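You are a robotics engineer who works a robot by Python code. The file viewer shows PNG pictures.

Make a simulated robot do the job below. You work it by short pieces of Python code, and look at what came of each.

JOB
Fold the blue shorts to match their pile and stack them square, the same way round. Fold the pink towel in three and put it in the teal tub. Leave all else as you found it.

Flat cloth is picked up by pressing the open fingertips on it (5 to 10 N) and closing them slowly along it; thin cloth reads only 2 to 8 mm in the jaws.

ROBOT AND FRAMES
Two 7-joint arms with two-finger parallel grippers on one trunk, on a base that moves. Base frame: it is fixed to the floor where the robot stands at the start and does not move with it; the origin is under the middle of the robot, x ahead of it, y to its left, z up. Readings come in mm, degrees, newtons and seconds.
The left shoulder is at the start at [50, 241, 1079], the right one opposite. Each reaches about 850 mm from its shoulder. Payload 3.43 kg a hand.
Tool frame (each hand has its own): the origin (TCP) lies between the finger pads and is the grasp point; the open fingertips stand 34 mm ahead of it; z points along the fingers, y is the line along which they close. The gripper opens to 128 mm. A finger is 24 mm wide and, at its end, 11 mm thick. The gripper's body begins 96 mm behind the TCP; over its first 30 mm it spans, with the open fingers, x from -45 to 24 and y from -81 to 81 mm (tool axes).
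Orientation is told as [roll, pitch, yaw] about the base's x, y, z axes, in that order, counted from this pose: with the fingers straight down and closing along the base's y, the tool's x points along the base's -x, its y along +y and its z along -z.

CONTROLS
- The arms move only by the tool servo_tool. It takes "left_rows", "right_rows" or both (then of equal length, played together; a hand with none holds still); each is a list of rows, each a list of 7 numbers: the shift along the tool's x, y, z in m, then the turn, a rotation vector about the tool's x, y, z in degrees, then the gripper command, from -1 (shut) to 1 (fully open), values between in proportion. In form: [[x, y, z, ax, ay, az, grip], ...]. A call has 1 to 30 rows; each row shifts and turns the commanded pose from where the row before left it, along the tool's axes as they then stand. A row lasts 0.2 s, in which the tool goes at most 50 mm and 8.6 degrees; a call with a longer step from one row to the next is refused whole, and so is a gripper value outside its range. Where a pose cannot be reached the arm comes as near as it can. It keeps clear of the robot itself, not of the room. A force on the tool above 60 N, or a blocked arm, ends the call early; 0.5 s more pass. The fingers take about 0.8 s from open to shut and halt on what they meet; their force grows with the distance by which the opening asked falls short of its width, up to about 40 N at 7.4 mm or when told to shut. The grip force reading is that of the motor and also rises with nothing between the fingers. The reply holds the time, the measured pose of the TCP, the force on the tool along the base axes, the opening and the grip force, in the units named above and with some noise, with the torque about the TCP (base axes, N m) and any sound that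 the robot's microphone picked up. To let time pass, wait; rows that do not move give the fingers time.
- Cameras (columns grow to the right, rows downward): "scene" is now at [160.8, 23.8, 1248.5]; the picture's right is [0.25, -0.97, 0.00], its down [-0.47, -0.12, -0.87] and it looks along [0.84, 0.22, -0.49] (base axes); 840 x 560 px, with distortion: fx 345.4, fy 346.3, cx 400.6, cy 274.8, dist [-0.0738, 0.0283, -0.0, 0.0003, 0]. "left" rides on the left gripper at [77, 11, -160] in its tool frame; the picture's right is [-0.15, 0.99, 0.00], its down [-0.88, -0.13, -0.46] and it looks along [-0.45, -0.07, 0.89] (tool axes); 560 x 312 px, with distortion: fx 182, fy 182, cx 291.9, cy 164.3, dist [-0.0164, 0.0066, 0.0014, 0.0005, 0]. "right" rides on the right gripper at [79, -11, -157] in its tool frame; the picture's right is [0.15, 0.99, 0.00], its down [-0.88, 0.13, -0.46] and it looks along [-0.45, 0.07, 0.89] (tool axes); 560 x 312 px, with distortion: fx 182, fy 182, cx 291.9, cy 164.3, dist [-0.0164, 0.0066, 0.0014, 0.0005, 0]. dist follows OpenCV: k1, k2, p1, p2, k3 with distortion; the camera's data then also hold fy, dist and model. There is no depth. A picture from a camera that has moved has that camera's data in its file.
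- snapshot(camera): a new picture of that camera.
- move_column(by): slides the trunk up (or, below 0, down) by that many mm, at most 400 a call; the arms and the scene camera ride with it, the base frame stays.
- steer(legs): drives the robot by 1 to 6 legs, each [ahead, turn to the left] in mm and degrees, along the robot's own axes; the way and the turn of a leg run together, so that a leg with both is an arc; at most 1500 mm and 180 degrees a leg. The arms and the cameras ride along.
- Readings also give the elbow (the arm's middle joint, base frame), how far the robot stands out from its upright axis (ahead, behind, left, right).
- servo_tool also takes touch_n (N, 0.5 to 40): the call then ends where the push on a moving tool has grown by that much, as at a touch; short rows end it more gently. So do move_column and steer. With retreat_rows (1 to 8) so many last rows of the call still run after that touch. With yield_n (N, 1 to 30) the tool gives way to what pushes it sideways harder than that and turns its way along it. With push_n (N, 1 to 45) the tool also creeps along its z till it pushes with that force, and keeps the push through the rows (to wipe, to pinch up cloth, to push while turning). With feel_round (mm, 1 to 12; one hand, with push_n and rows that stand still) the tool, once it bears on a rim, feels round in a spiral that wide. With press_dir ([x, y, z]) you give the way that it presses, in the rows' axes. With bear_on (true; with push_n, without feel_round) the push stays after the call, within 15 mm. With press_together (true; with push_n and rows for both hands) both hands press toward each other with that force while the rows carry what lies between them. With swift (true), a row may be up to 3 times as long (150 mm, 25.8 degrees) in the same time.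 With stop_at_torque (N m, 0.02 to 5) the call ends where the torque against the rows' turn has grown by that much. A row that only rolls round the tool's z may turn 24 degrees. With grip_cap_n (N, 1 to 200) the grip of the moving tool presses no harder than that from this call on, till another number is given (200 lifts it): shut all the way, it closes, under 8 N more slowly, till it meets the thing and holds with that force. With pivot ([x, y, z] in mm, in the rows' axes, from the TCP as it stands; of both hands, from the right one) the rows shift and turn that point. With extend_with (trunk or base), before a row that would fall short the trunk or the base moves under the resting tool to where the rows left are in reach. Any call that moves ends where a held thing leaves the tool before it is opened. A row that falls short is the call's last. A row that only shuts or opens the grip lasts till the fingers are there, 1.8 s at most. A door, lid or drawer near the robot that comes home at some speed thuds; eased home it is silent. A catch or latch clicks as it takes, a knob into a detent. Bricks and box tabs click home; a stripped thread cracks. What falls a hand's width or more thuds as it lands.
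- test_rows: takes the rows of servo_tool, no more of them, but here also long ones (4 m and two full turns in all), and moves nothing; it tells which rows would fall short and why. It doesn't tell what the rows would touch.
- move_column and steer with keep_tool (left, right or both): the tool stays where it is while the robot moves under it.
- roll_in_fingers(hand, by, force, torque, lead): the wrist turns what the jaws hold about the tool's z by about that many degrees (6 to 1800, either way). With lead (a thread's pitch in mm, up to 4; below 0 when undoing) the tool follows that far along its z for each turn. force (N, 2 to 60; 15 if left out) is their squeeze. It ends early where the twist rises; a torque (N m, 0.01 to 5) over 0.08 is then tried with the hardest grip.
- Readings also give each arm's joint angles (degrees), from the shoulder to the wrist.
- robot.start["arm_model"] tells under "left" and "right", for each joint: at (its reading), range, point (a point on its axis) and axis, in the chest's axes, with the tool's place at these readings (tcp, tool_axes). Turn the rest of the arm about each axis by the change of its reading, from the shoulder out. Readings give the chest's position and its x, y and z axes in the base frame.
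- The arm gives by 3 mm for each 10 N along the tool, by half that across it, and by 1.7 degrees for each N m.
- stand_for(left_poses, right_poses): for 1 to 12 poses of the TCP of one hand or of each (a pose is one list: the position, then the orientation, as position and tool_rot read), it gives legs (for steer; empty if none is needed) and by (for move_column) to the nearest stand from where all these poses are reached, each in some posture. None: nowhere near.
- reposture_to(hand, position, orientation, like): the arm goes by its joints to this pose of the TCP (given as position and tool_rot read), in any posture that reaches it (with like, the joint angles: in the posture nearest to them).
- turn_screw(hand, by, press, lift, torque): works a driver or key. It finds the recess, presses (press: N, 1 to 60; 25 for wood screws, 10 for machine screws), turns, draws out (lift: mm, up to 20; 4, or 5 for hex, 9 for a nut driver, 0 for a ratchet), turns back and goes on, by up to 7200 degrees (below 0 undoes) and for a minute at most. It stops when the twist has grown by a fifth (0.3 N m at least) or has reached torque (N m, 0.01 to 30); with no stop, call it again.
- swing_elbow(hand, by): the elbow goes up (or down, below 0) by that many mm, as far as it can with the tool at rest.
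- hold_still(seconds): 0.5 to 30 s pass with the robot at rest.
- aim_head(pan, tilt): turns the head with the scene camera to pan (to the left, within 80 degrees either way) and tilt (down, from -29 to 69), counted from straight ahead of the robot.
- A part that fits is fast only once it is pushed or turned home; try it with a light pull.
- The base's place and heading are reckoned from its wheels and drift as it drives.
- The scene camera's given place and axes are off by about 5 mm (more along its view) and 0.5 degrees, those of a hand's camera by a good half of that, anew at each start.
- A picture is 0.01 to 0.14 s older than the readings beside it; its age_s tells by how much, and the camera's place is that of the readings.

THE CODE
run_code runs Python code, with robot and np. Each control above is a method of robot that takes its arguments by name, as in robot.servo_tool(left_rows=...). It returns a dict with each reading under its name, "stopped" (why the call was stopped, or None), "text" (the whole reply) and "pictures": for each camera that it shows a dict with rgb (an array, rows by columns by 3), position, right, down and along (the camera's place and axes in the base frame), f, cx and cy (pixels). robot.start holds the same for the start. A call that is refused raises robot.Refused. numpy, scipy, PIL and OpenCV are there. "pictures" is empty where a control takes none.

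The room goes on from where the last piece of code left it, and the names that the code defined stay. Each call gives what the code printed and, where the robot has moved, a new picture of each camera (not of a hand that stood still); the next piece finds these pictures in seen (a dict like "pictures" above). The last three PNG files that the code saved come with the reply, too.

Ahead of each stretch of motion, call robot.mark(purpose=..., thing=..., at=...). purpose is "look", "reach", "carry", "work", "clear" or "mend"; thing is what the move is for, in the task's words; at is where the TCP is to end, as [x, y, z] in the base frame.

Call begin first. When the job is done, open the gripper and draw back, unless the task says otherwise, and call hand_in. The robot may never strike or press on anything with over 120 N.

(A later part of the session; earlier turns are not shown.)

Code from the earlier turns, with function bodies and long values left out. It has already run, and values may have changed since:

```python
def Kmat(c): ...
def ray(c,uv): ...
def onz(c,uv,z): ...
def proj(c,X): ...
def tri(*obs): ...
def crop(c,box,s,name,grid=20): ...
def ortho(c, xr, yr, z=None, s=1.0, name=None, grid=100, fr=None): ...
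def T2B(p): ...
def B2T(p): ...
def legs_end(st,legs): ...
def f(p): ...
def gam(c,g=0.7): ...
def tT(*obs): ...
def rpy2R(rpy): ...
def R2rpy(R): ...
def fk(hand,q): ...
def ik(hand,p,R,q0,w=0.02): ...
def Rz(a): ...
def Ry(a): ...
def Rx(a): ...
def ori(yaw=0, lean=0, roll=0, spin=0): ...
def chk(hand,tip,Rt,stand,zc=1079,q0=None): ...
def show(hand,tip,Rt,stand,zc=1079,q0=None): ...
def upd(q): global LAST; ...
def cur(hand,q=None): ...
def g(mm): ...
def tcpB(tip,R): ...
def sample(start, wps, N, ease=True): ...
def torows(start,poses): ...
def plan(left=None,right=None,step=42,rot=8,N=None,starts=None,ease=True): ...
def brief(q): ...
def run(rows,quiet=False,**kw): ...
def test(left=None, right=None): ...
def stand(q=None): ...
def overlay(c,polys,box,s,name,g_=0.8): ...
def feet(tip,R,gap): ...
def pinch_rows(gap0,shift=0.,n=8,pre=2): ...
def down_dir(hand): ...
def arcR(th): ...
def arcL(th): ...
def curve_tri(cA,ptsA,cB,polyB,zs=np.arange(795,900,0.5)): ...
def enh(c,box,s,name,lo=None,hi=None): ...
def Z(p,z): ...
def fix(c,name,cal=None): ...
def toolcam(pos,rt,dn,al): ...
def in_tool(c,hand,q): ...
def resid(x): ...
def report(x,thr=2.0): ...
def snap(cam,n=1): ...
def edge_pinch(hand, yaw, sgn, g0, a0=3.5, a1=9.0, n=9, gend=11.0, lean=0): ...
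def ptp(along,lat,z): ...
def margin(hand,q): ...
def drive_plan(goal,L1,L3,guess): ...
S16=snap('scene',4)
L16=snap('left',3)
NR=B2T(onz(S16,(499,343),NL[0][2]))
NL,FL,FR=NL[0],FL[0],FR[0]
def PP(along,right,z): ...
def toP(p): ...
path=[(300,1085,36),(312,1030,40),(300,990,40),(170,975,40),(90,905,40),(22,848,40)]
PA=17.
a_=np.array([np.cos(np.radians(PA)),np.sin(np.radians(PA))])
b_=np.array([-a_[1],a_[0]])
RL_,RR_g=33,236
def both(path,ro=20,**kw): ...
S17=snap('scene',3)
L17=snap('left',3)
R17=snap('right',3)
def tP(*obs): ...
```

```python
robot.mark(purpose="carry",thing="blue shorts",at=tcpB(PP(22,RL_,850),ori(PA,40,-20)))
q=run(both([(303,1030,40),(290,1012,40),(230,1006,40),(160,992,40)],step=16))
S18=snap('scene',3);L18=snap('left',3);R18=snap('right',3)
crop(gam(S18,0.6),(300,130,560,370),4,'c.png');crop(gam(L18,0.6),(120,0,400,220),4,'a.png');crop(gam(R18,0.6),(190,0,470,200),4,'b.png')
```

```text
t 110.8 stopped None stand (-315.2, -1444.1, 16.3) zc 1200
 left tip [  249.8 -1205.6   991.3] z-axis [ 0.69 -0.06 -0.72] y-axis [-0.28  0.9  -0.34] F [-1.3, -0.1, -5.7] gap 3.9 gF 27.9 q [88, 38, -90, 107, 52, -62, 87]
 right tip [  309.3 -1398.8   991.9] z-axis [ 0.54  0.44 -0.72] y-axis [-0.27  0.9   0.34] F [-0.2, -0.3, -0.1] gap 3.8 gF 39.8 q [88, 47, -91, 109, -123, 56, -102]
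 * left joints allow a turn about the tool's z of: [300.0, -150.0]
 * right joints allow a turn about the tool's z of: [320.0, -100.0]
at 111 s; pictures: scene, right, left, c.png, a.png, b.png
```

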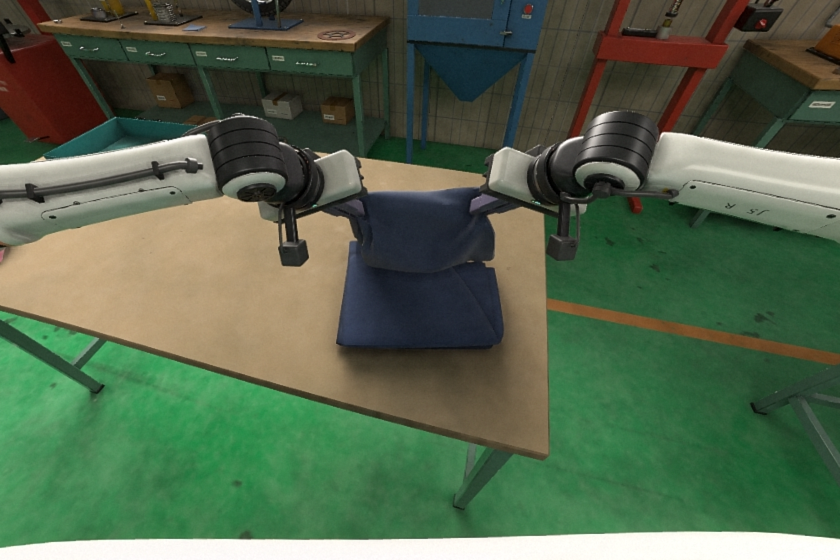

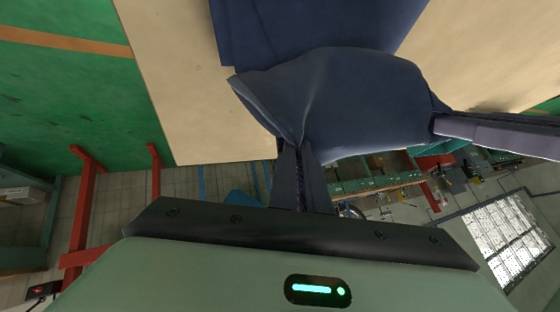

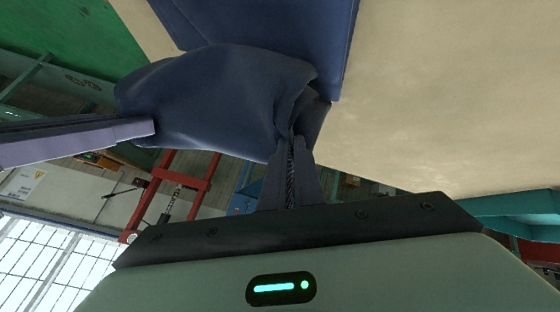

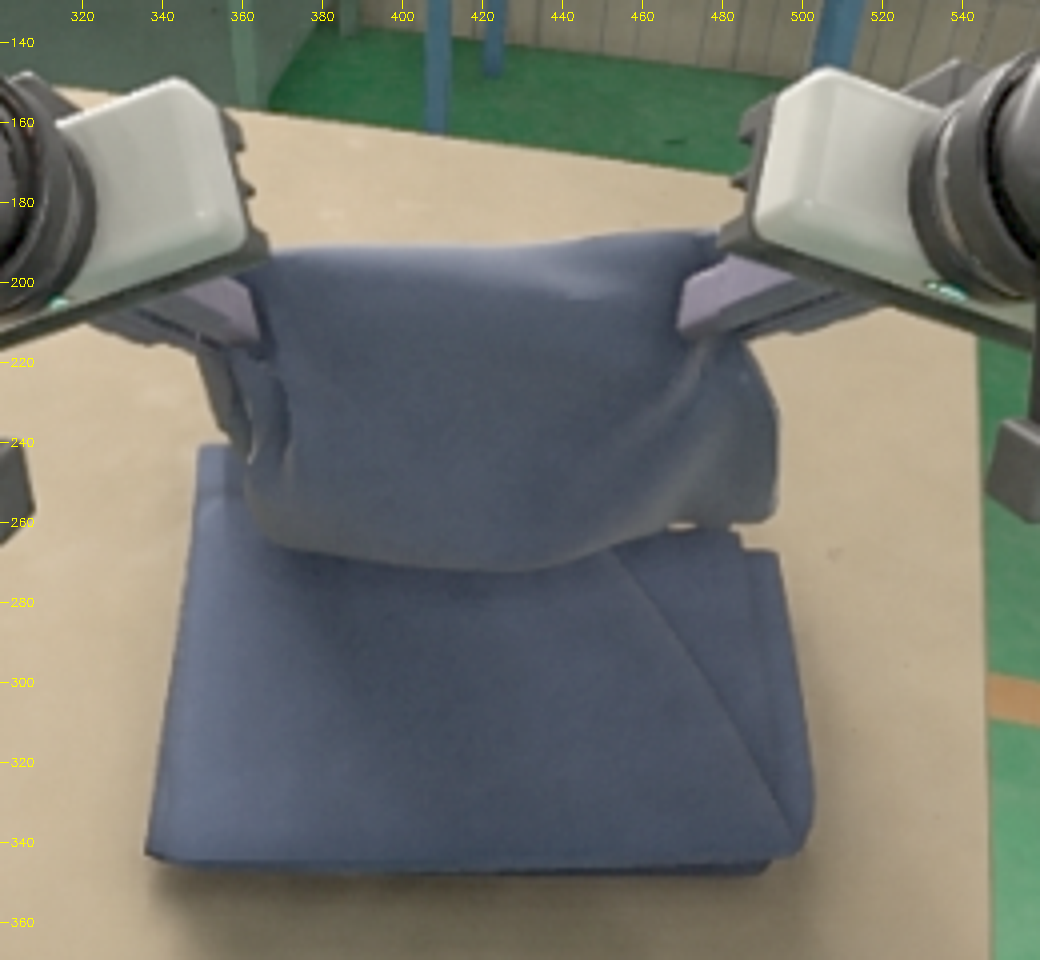

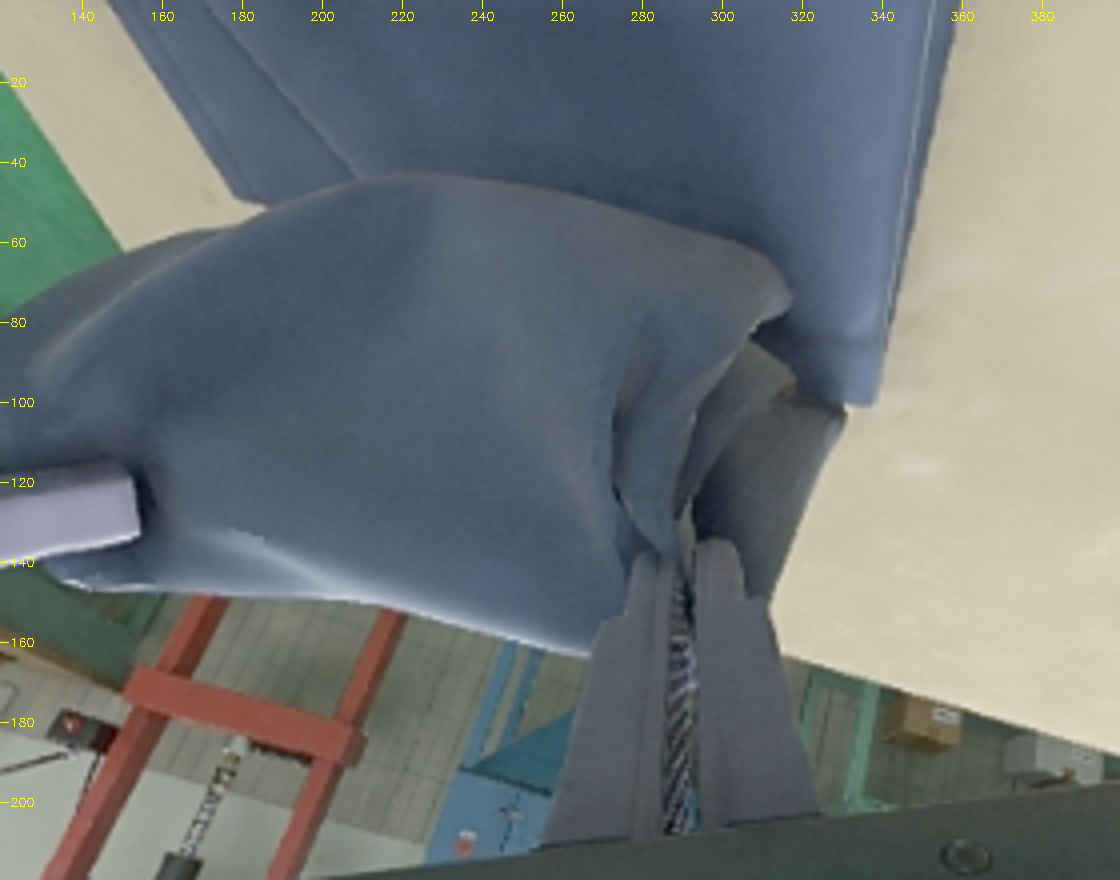

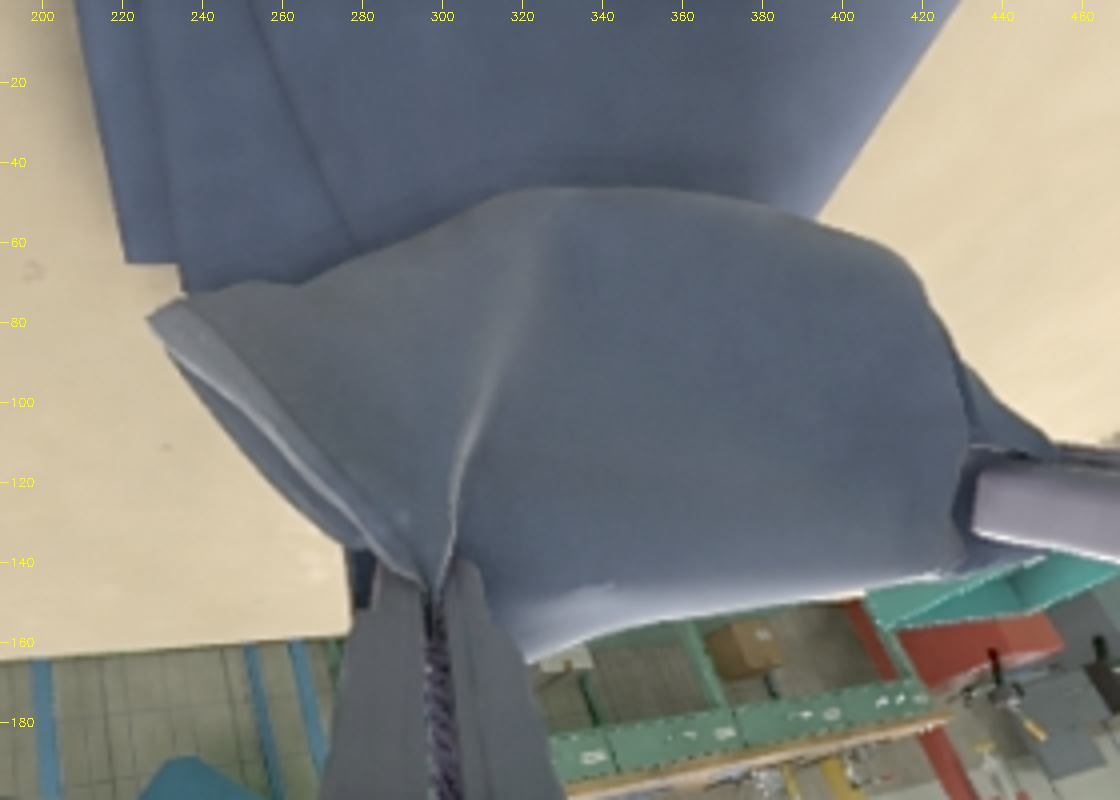

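```python
RL_,RR_g=29,232
q=run(both([(100,945,40),(52,885,40)],step=16))
S19=snap('scene',3);L19=snap('left',3);R19=snap('right',3)
pile=[PP(0,0,834),PP(259,0,833),PP(259,188,832),PP(0,271,834)]
overlay(S19,[pile],(300,190,560,390),5,'c.png',0.6);crop(gam(L19,0.6),(120,0,460,220),4,'a.png');crop(gam(R19,0.6),(150,0,490,200),4,'b.png')
```

```text
t 113.9 stopped None stand (-315.2, -1444.1, 16.3) zc 1200
 left tip [  144.8 -1232.4   885.7] z-axis [ 0.69 -0.06 -0.72] y-axis [-0.28  0.9  -0.34] F [-1.6, -0.9, -3.8] gap 3.9 gF 27.3 q [72, 43, -97, 126, 26, -67, 105]
 right tip [  203.8 -1427.2   885. ] z-axis [ 0.54  0.44 -0.72] y-axis [-0.28  0.9   0.34] F [-2.6, 0.2, -0.5] gap 3.8 gF 39.8 q [72, 54, -96, 128, -152, 58, -82]
 * left joints allow a turn about the tool's z of: [320.0, -140.0]
 * right joints allow a turn about the tool's z of: [320.0, -130.0]
at 114 s; pictures: scene, right, left, c.png, a.png, b.png
```

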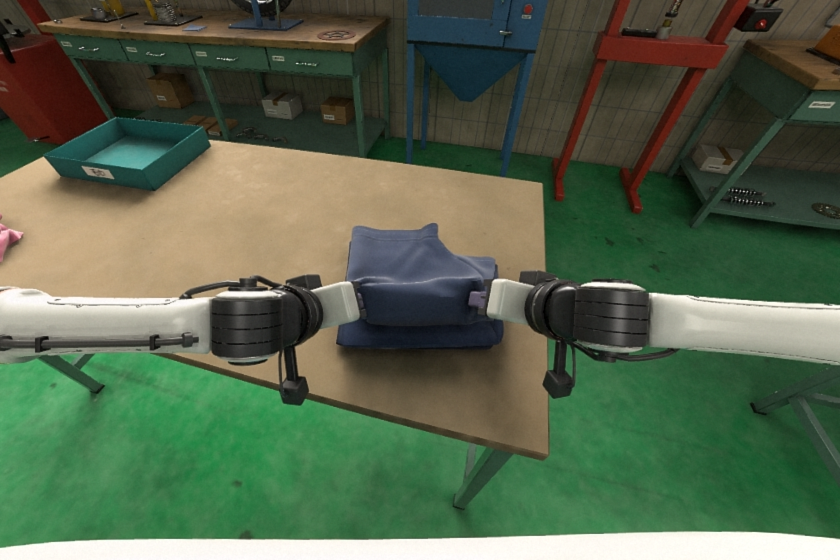

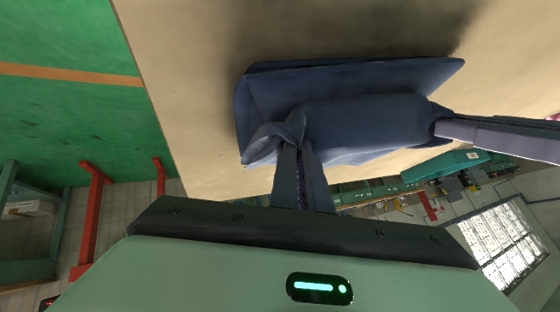

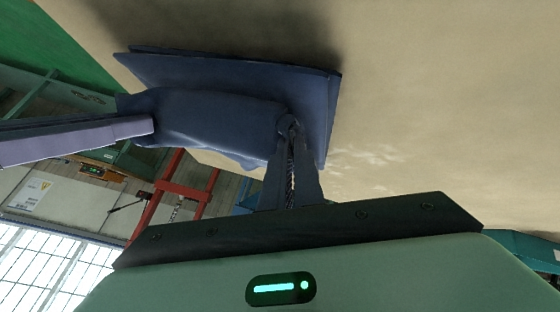

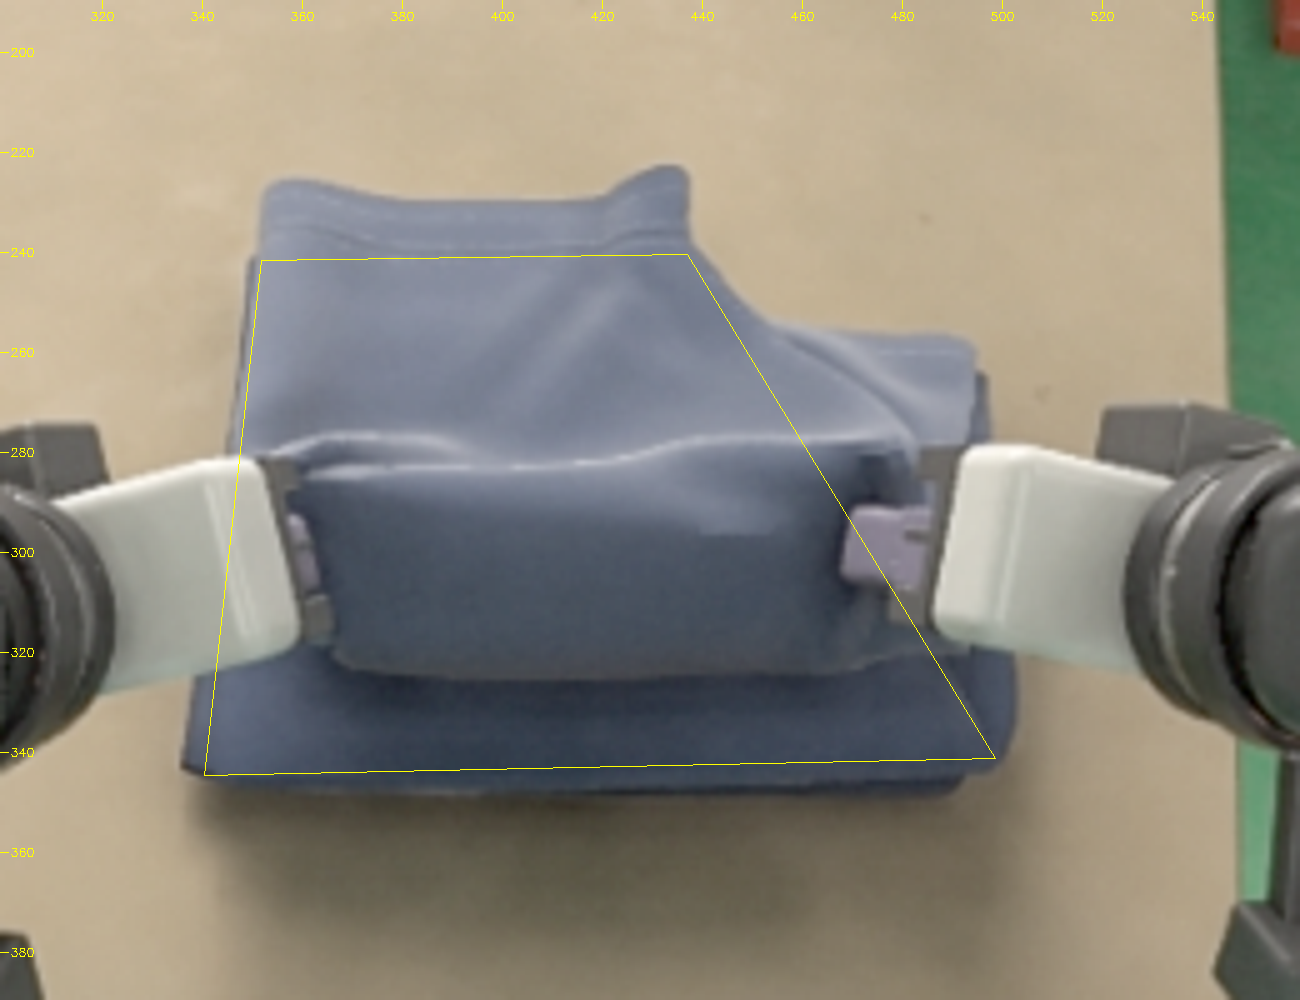

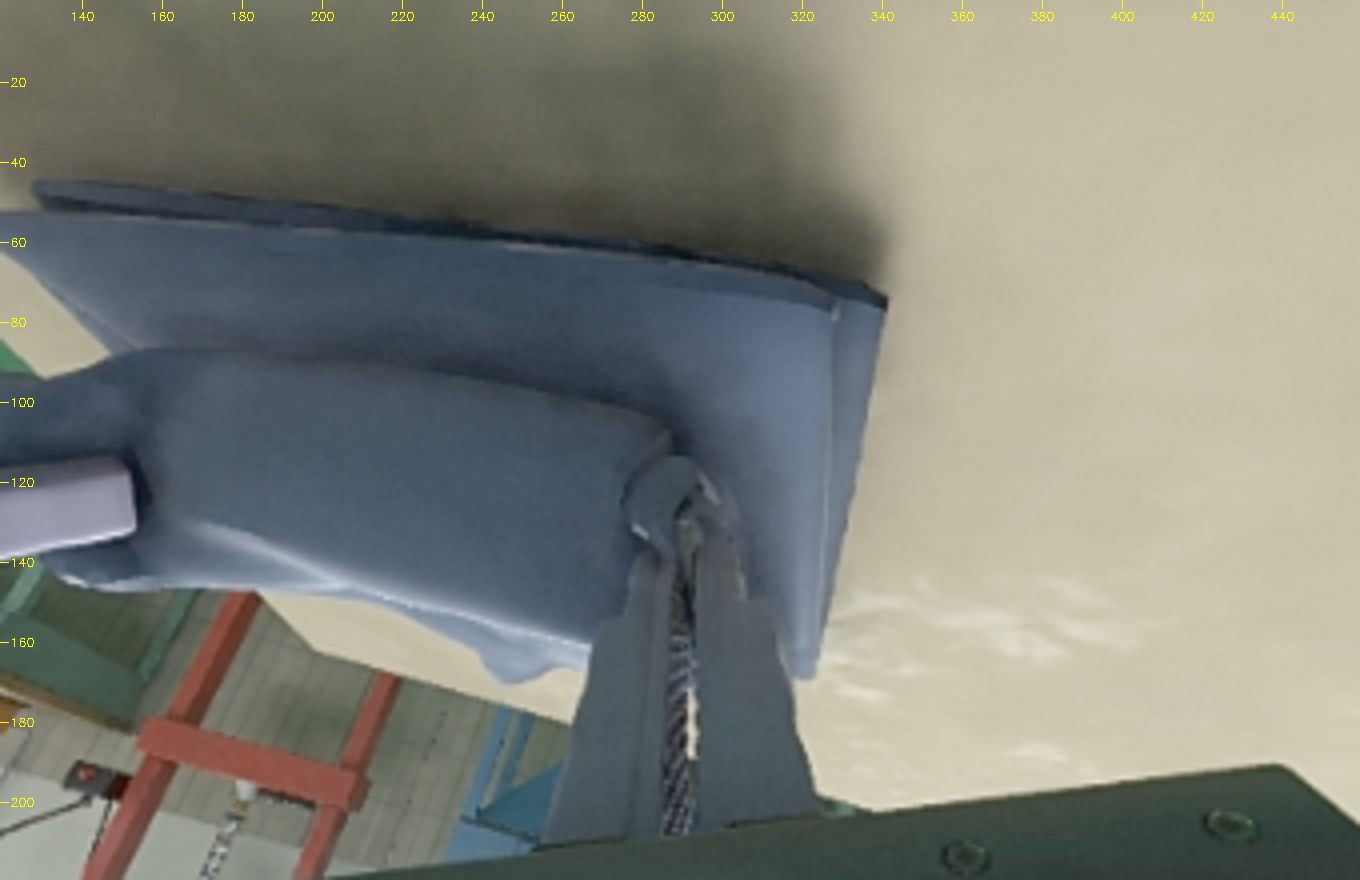

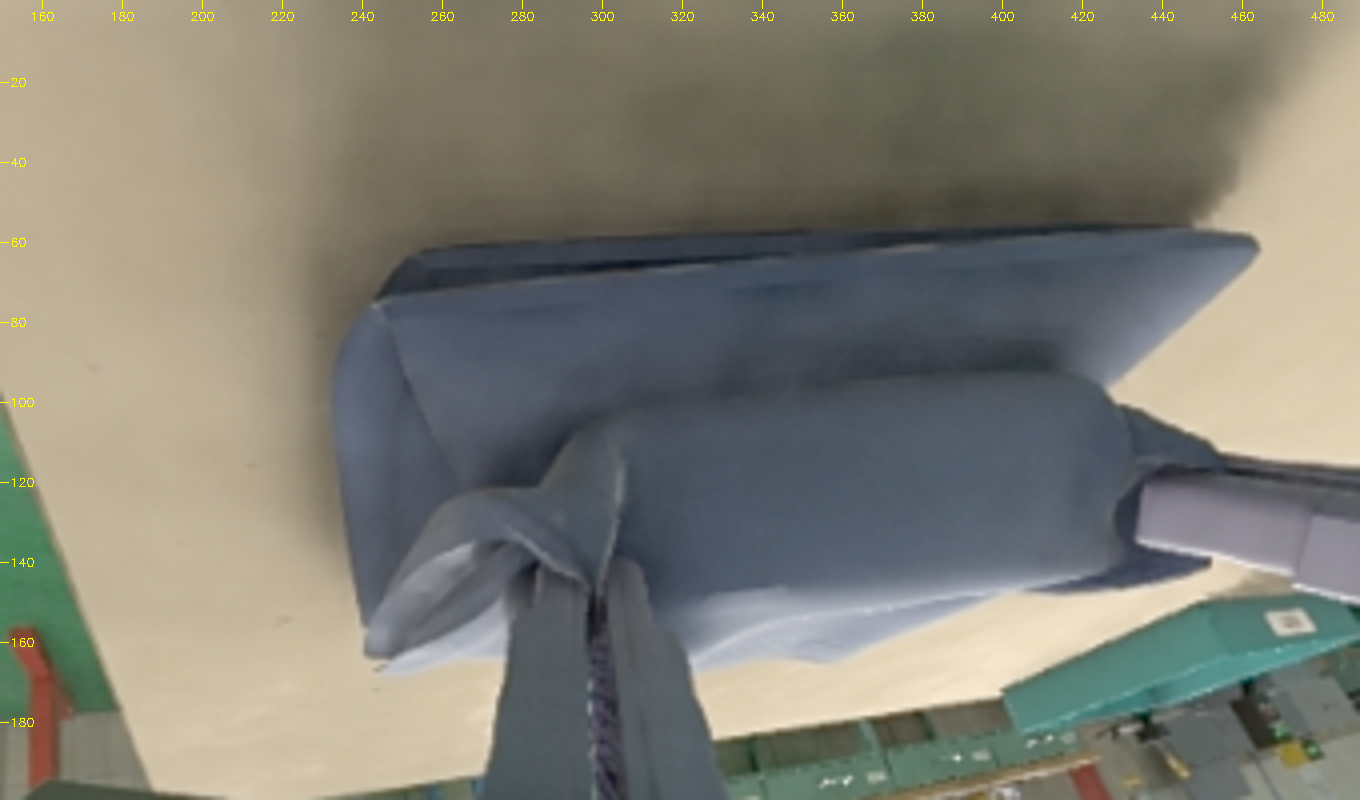

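```python
rows=both([(18,866,38),(5,852,37)],step=12)
t=robot.test_rows(**rows)['text'];print(t)
if 'every row' in t: q=run(rows)
S20=snap('scene',3);L20=snap('left',3);R20=snap('right',3)
overlay(S20,[pile],(300,190,560,390),5,'c.png',0.6);crop(gam(L20,0.6),(100,40,440,220),4,'a.png');crop(gam(R20,0.6),(170,40,510,220),4,'b.png')
```

```text
every row is in reach
t 115.7 stopped None stand (-315.2, -1444.1, 16.3) zc 1201
 left tip [  100.5 -1246.5   852.3] z-axis [ 0.66 -0.09 -0.75] y-axis [-0.27  0.9  -0.35] F [0.1, -0.5, -0.7] gap 3.9 gF 27.6 q [68, 44, -100, 130, 20, -67, 108]
 right tip [  160.8 -1440.4   852.6] z-axis [ 0.5   0.44 -0.75] y-axis [-0.28  0.9   0.34] F [-0.6, 1.5, 1.2] gap 3.8 gF 39.2 q [67, 56, -99, 132, -158, 58, -79]
 * left joints allow a turn about the tool's z of: [330.0, -140.0]
 * right joints allow a turn about the tool's z of: [320.0, -120.0]
at 116 s; pictures: scene, right, left, c.png, a.png, b.png
```

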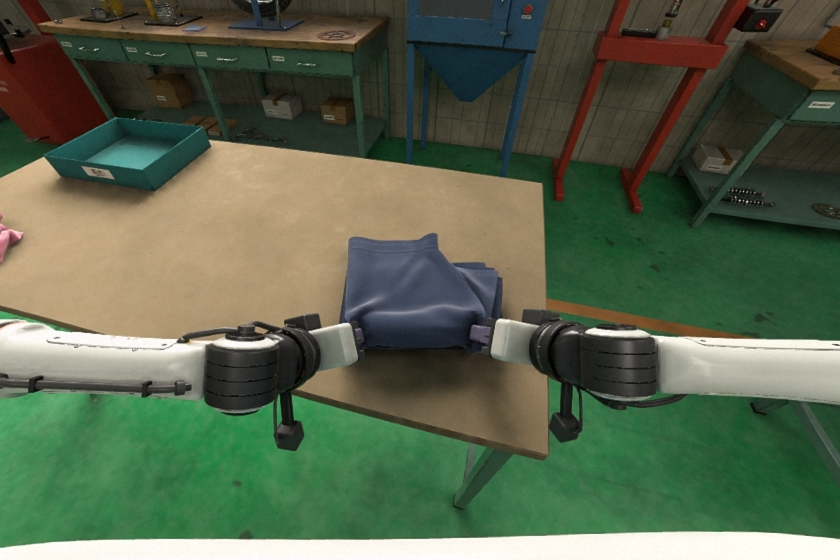

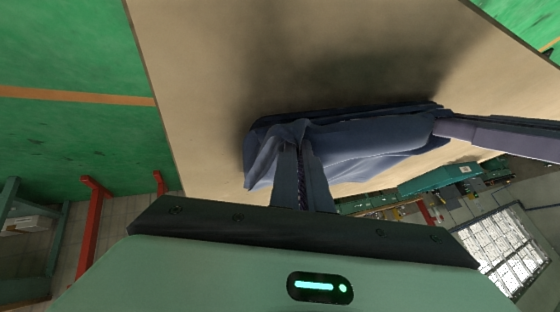

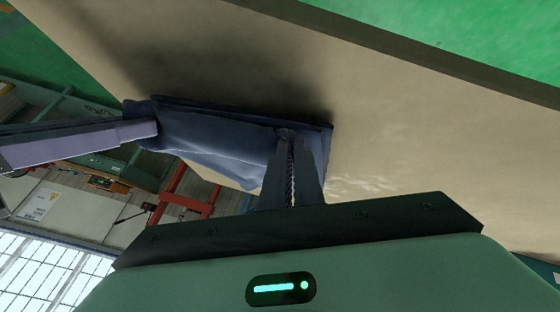

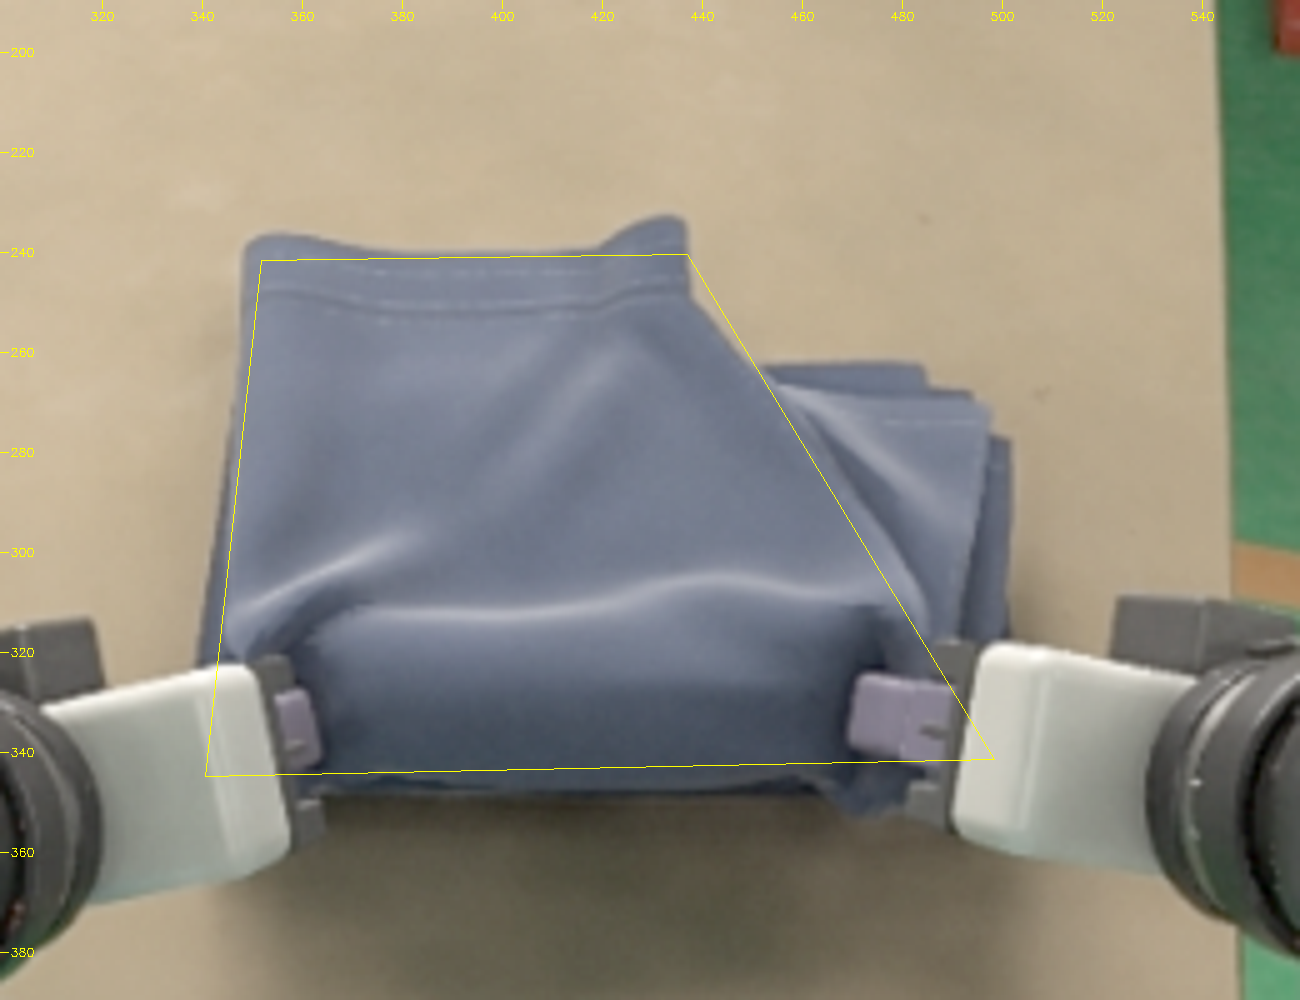

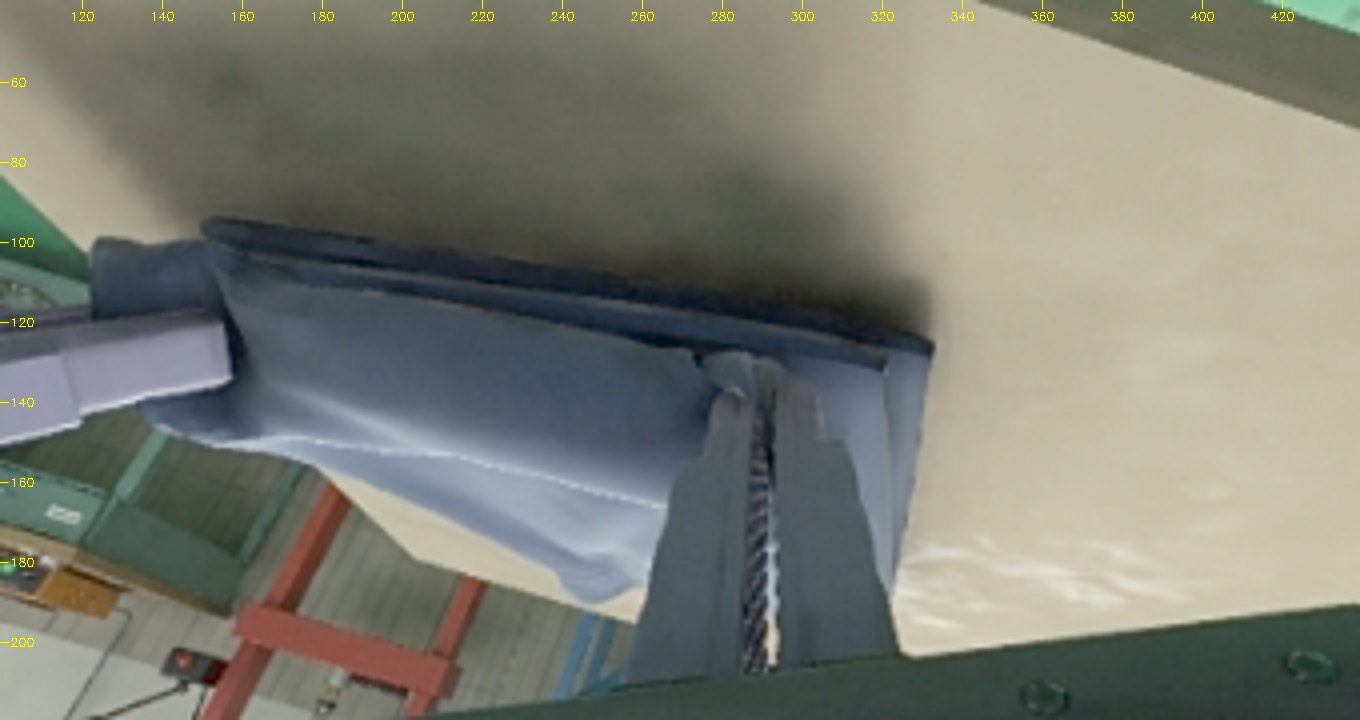

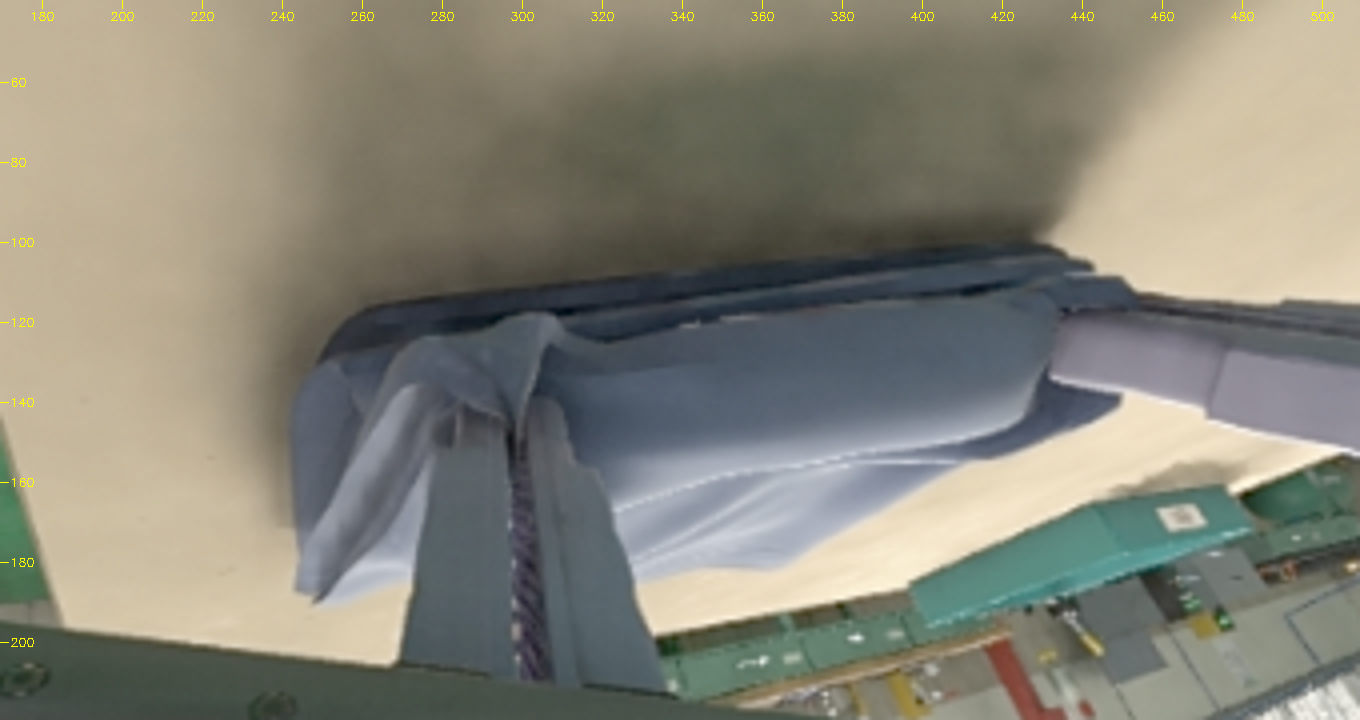

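```python
RLr,RRr=ori(PA,37,-20),ori(PA,37,20)
l1,r1=PP(10,RL_-11,856),PP(10,RR_g+11,856)
l2,r2=l1-RLr[:,2]*55+np.r_[b_*8,6],r1-RRr[:,2]*55+np.r_[-b_*8,6]
RLo,RRo=ori(PA,12,-8),ori(PA,12,8)
l3,r3=PP(10,-95,985),PP(10,370,985)
rowsA=plan(left=[(1,l1,RLr,30)],right=[(1,r1,RRr,30)],N=3,ease=False)
for k in rowsA: rowsA[k]+=[[0,0,0,0,0,0,g(30)]]*2
rowsB=plan(left=[(0.35,l2,ori(PA,32,-18),30),(1,l3,RLo,60)],right=[(0.35,r2,ori(PA,32,18),30),(1,r3,RRo,60)],starts={'left':(l1,RLr,30),'right':(r1,RRr,30)},step=30)
rows={k:rowsA[k]+rowsB[k] for k in rowsA}
t=robot.test_rows(**rows)['text'];print(t,len(rows['left_rows']))
robot.mark(purpose="clear",thing="blue shorts",at=tcpB(l3,RLo))
if 'every row' in t: q=run(rows)
S21=snap('scene',4);L21=snap('left',3);R21=snap('right',3)
overlay(S21,[pile],(300,200,540,380),6,'c.png',0.6);crop(gam(L21,0.6),(0,0,400,230),4,'a.png');crop(gam(R21,0.6),(200,0,560,230),4,'b.png')
```

```text
every row is in reach 14
t 119.8 stopped None stand (-315.2, -1444.1, 16.3) zc 1201
 left tip [   70.6 -1126.3   983.9] z-axis [ 0.23 -0.07 -0.97] y-axis [-0.29  0.95 -0.13] F [-0.8, 0.3, -1.5] gap 59.7 gF 0.0 q [96, 56, -88, 116, 89, -82, 62]
 right tip [  204.1 -1570.4   985.2] z-axis [ 0.15  0.19 -0.97] y-axis [-0.29  0.95  0.14] F [-1.5, -0.6, -0.9] gap 59.5 gF 0.0 q [97, 66, -90, 114, -88, 81, -131]
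 * left joints allow a turn about the tool's z of: [230.0, -110.0]
 * right joints allow a turn about the tool's z of: [300.0, -40.0]
at 120 s; pictures: scene, right, left, c.png, a.png, b.png
```

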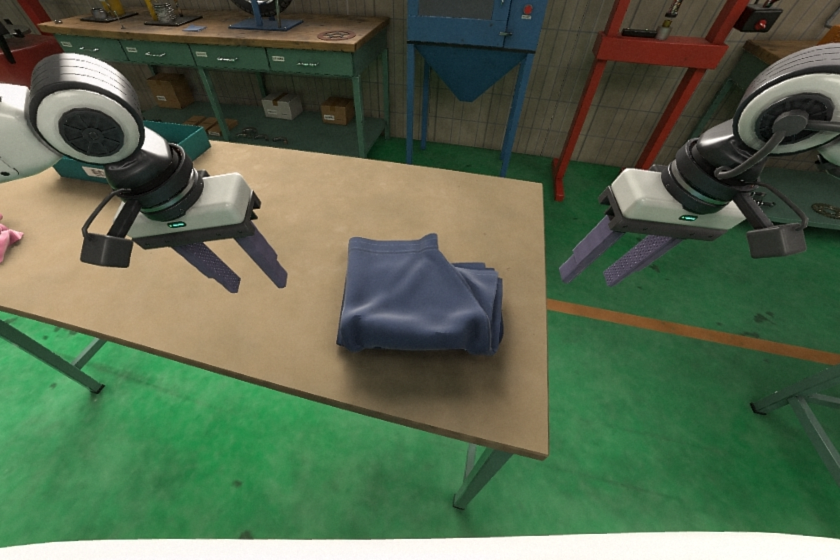

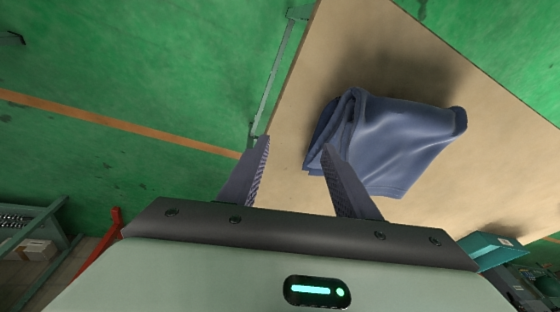

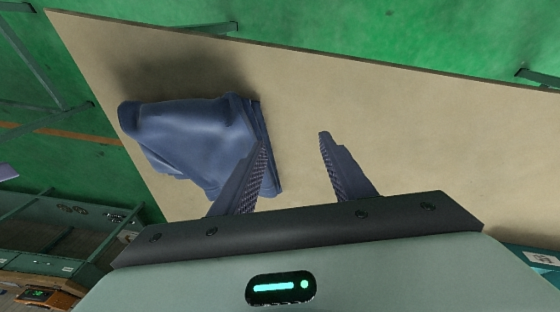

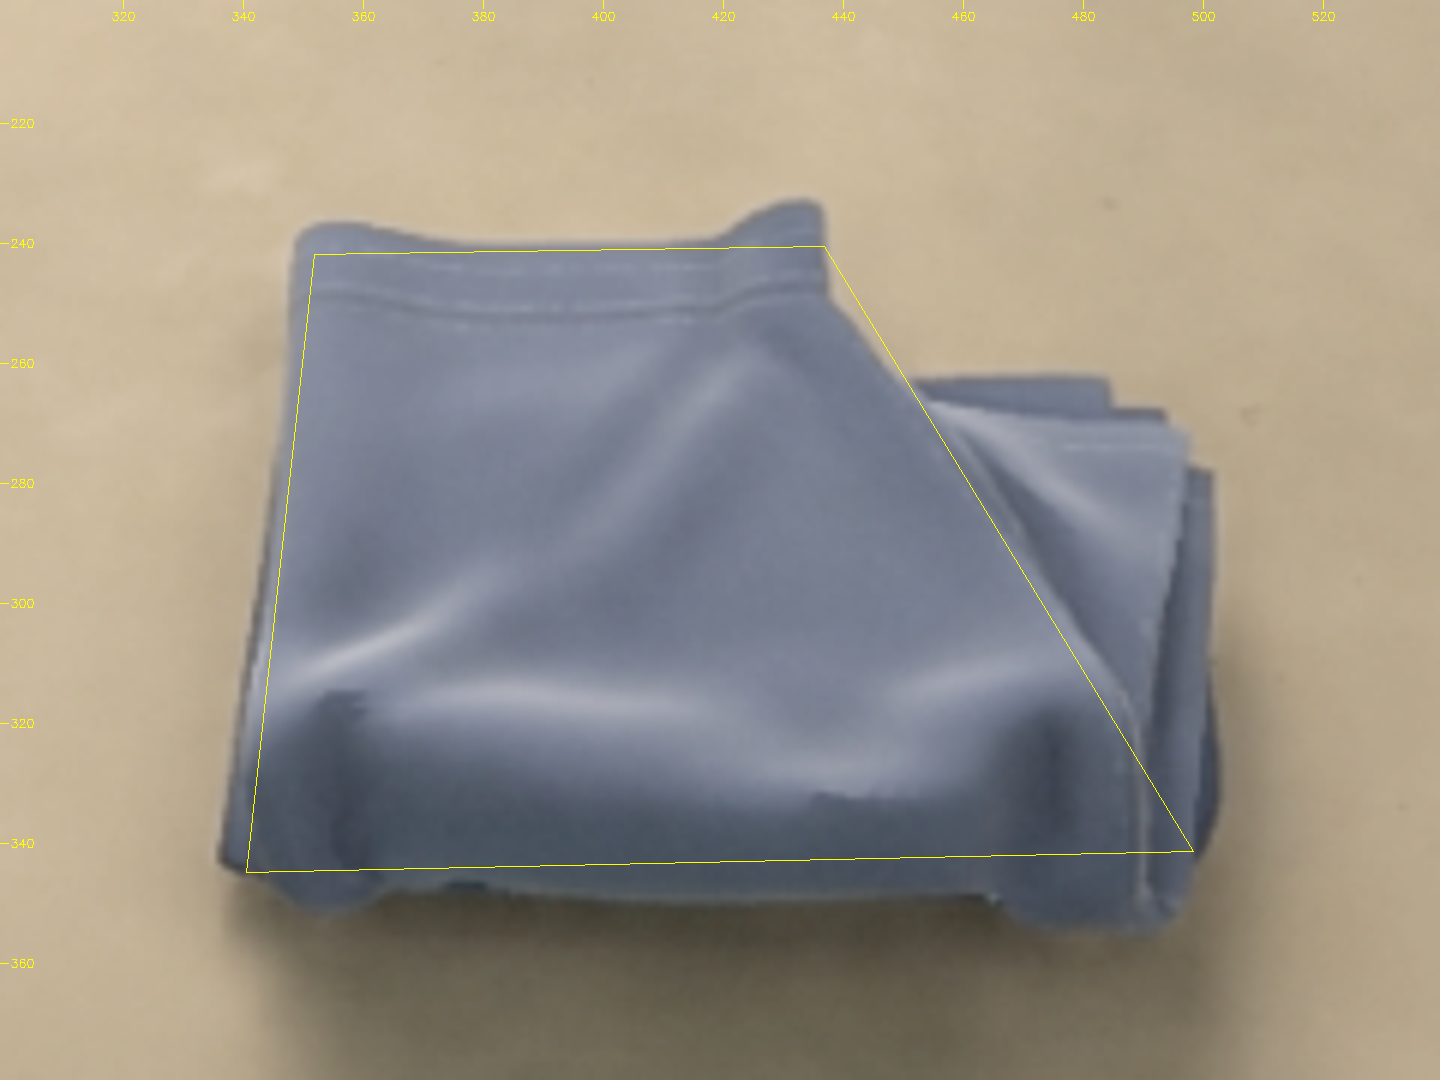

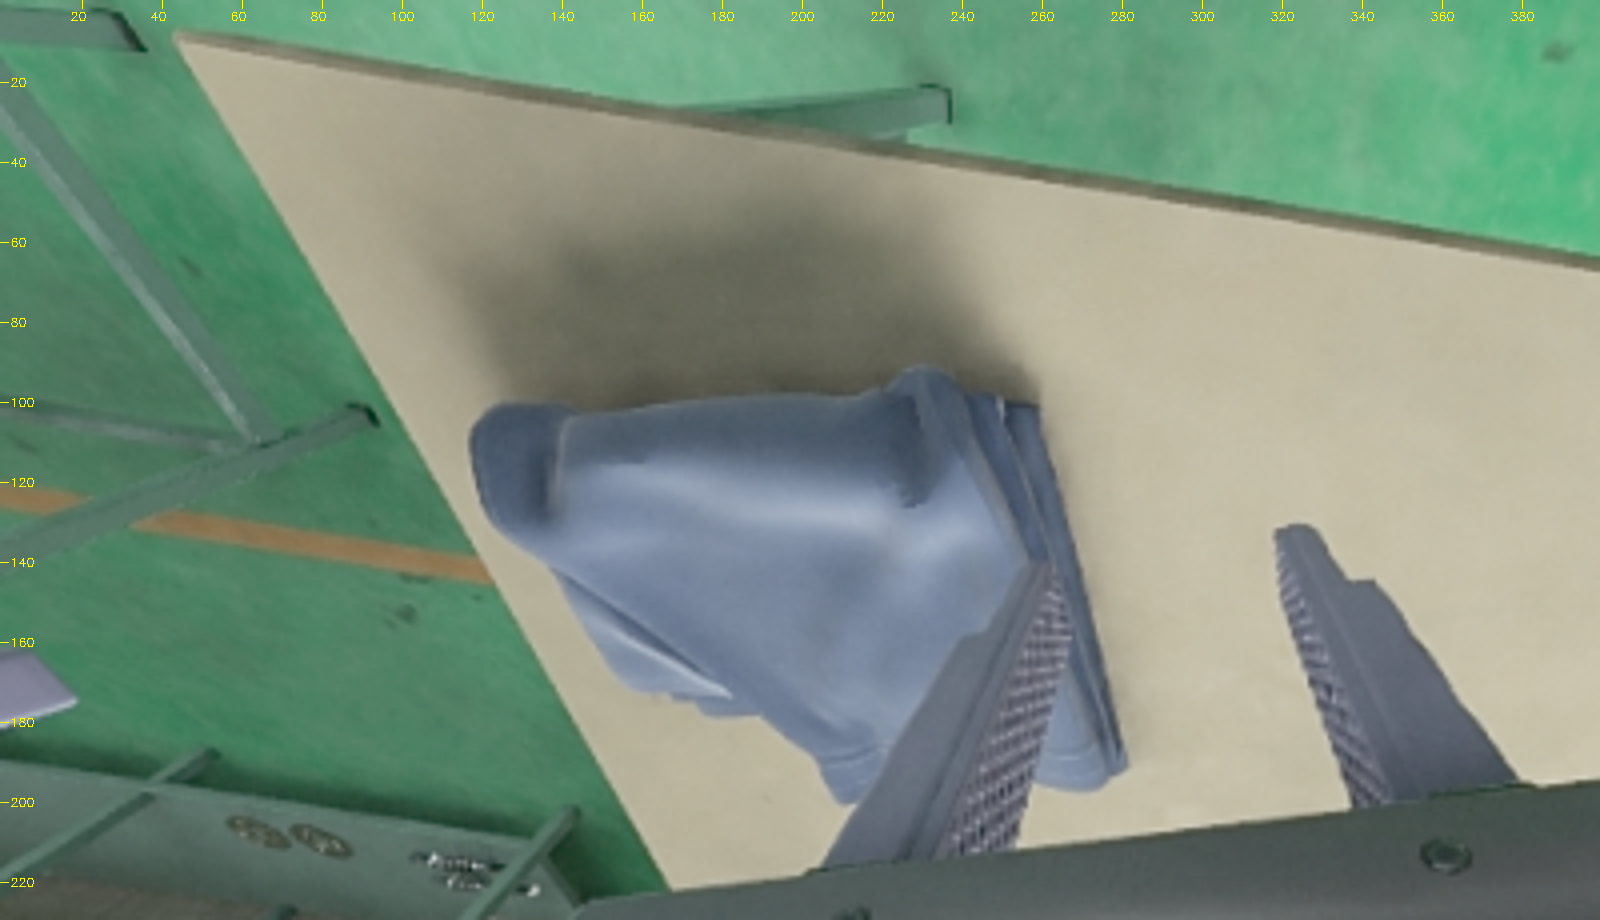

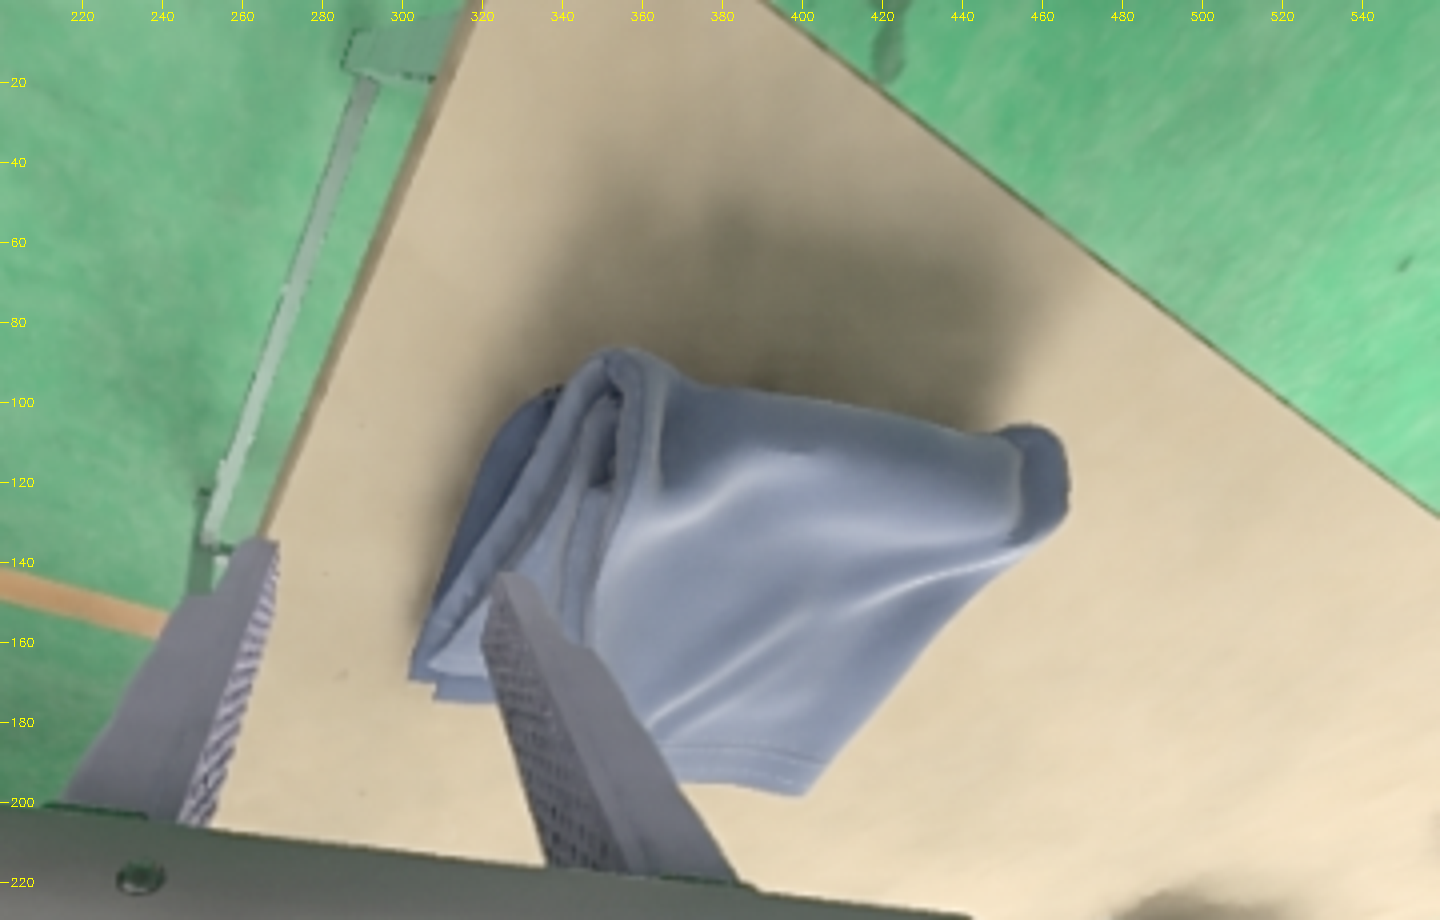

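```python
print('waist left',tP((S21,(349,238)),(L21,(273,197)),(R21,(400.5,198))))
print('waist right',tP((S21,(436,233)),(L21,(209,200))))
print('hem right',tP((S21,(497.5,271)),(L21,(157,171.5)),(R21,(306.5,166))))
print('pile hem top',tP((S21,(484,262.5)),(L21,(175,178)),(R21,(308,174))))
print('front-right flange',tP((S21,(490,355)),(L21,(123,101)),(R21,(352,87))))
print('front-left flange',tP((S21,(354,351)),(L21,(230,91)),(R21,(459,106))))
print('crest left',tP((S21,(358,315)),(L21,(228,125)),(R21,(451,135))))
print('crest right',tP((S21,(474,319)),(L21,(137,130)),(R21,(364,123))))
print('front mid');_=[print(toP(p)) for p in curve_tri(S21,[(400,349),(420,350),(440,349)],R21,[(375,96),(400,98),(425,103),(447,108)],np.arange(800,900,.5))]
print('low pile corner',tP((S21,(336,343)),(L21,(259,101))))
enh(R21,(290,70,480,210),8,'a.png');enh(L21,(105,80,295,210),8,'b.png')
```

```text
waist left (array([251.1,   2.2, 851.2]), [5.5, 3.8, 3.0])
waist right (array([247.6, 183. , 863.4]), [0.6, 0.6])
hem right (array([155.5, 301. , 841.4]), [1.2, 0.7, 1.3])
pile hem top (array([197.3, 285.2, 822.7]), [1.7, 1.1, 1.8])
front-right flange (array([-25.6, 253.6, 836.5]), [2.7, 2.0, 1.3])
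front-left flange (array([-17.8,  25.8, 842.8]), [0.6, 0.3, 0.4])
crest left (array([ 30.3,  34.3, 875.4]), [2.3, 1.3, 1.5])
crest right (array([ 22.4, 227.3, 872.5]), [1.4, 0.9, 0.7])
front mid
(400, 349) [  102. -1322.   844.] 0.1
(420, 350) [  110. -1354.   842.] 0.1
(440, 349) [  116. -1386.   849.] 0.1
[-15.6 101.6 843.5]
[-17.4 134.7 842. ]
[-20.3 167.2 849. ]
low pile corner (array([ 13.9, -11.7, 816.7]), [0.1, 0.1])
at 120 s; pictures: a.png, b.png
```

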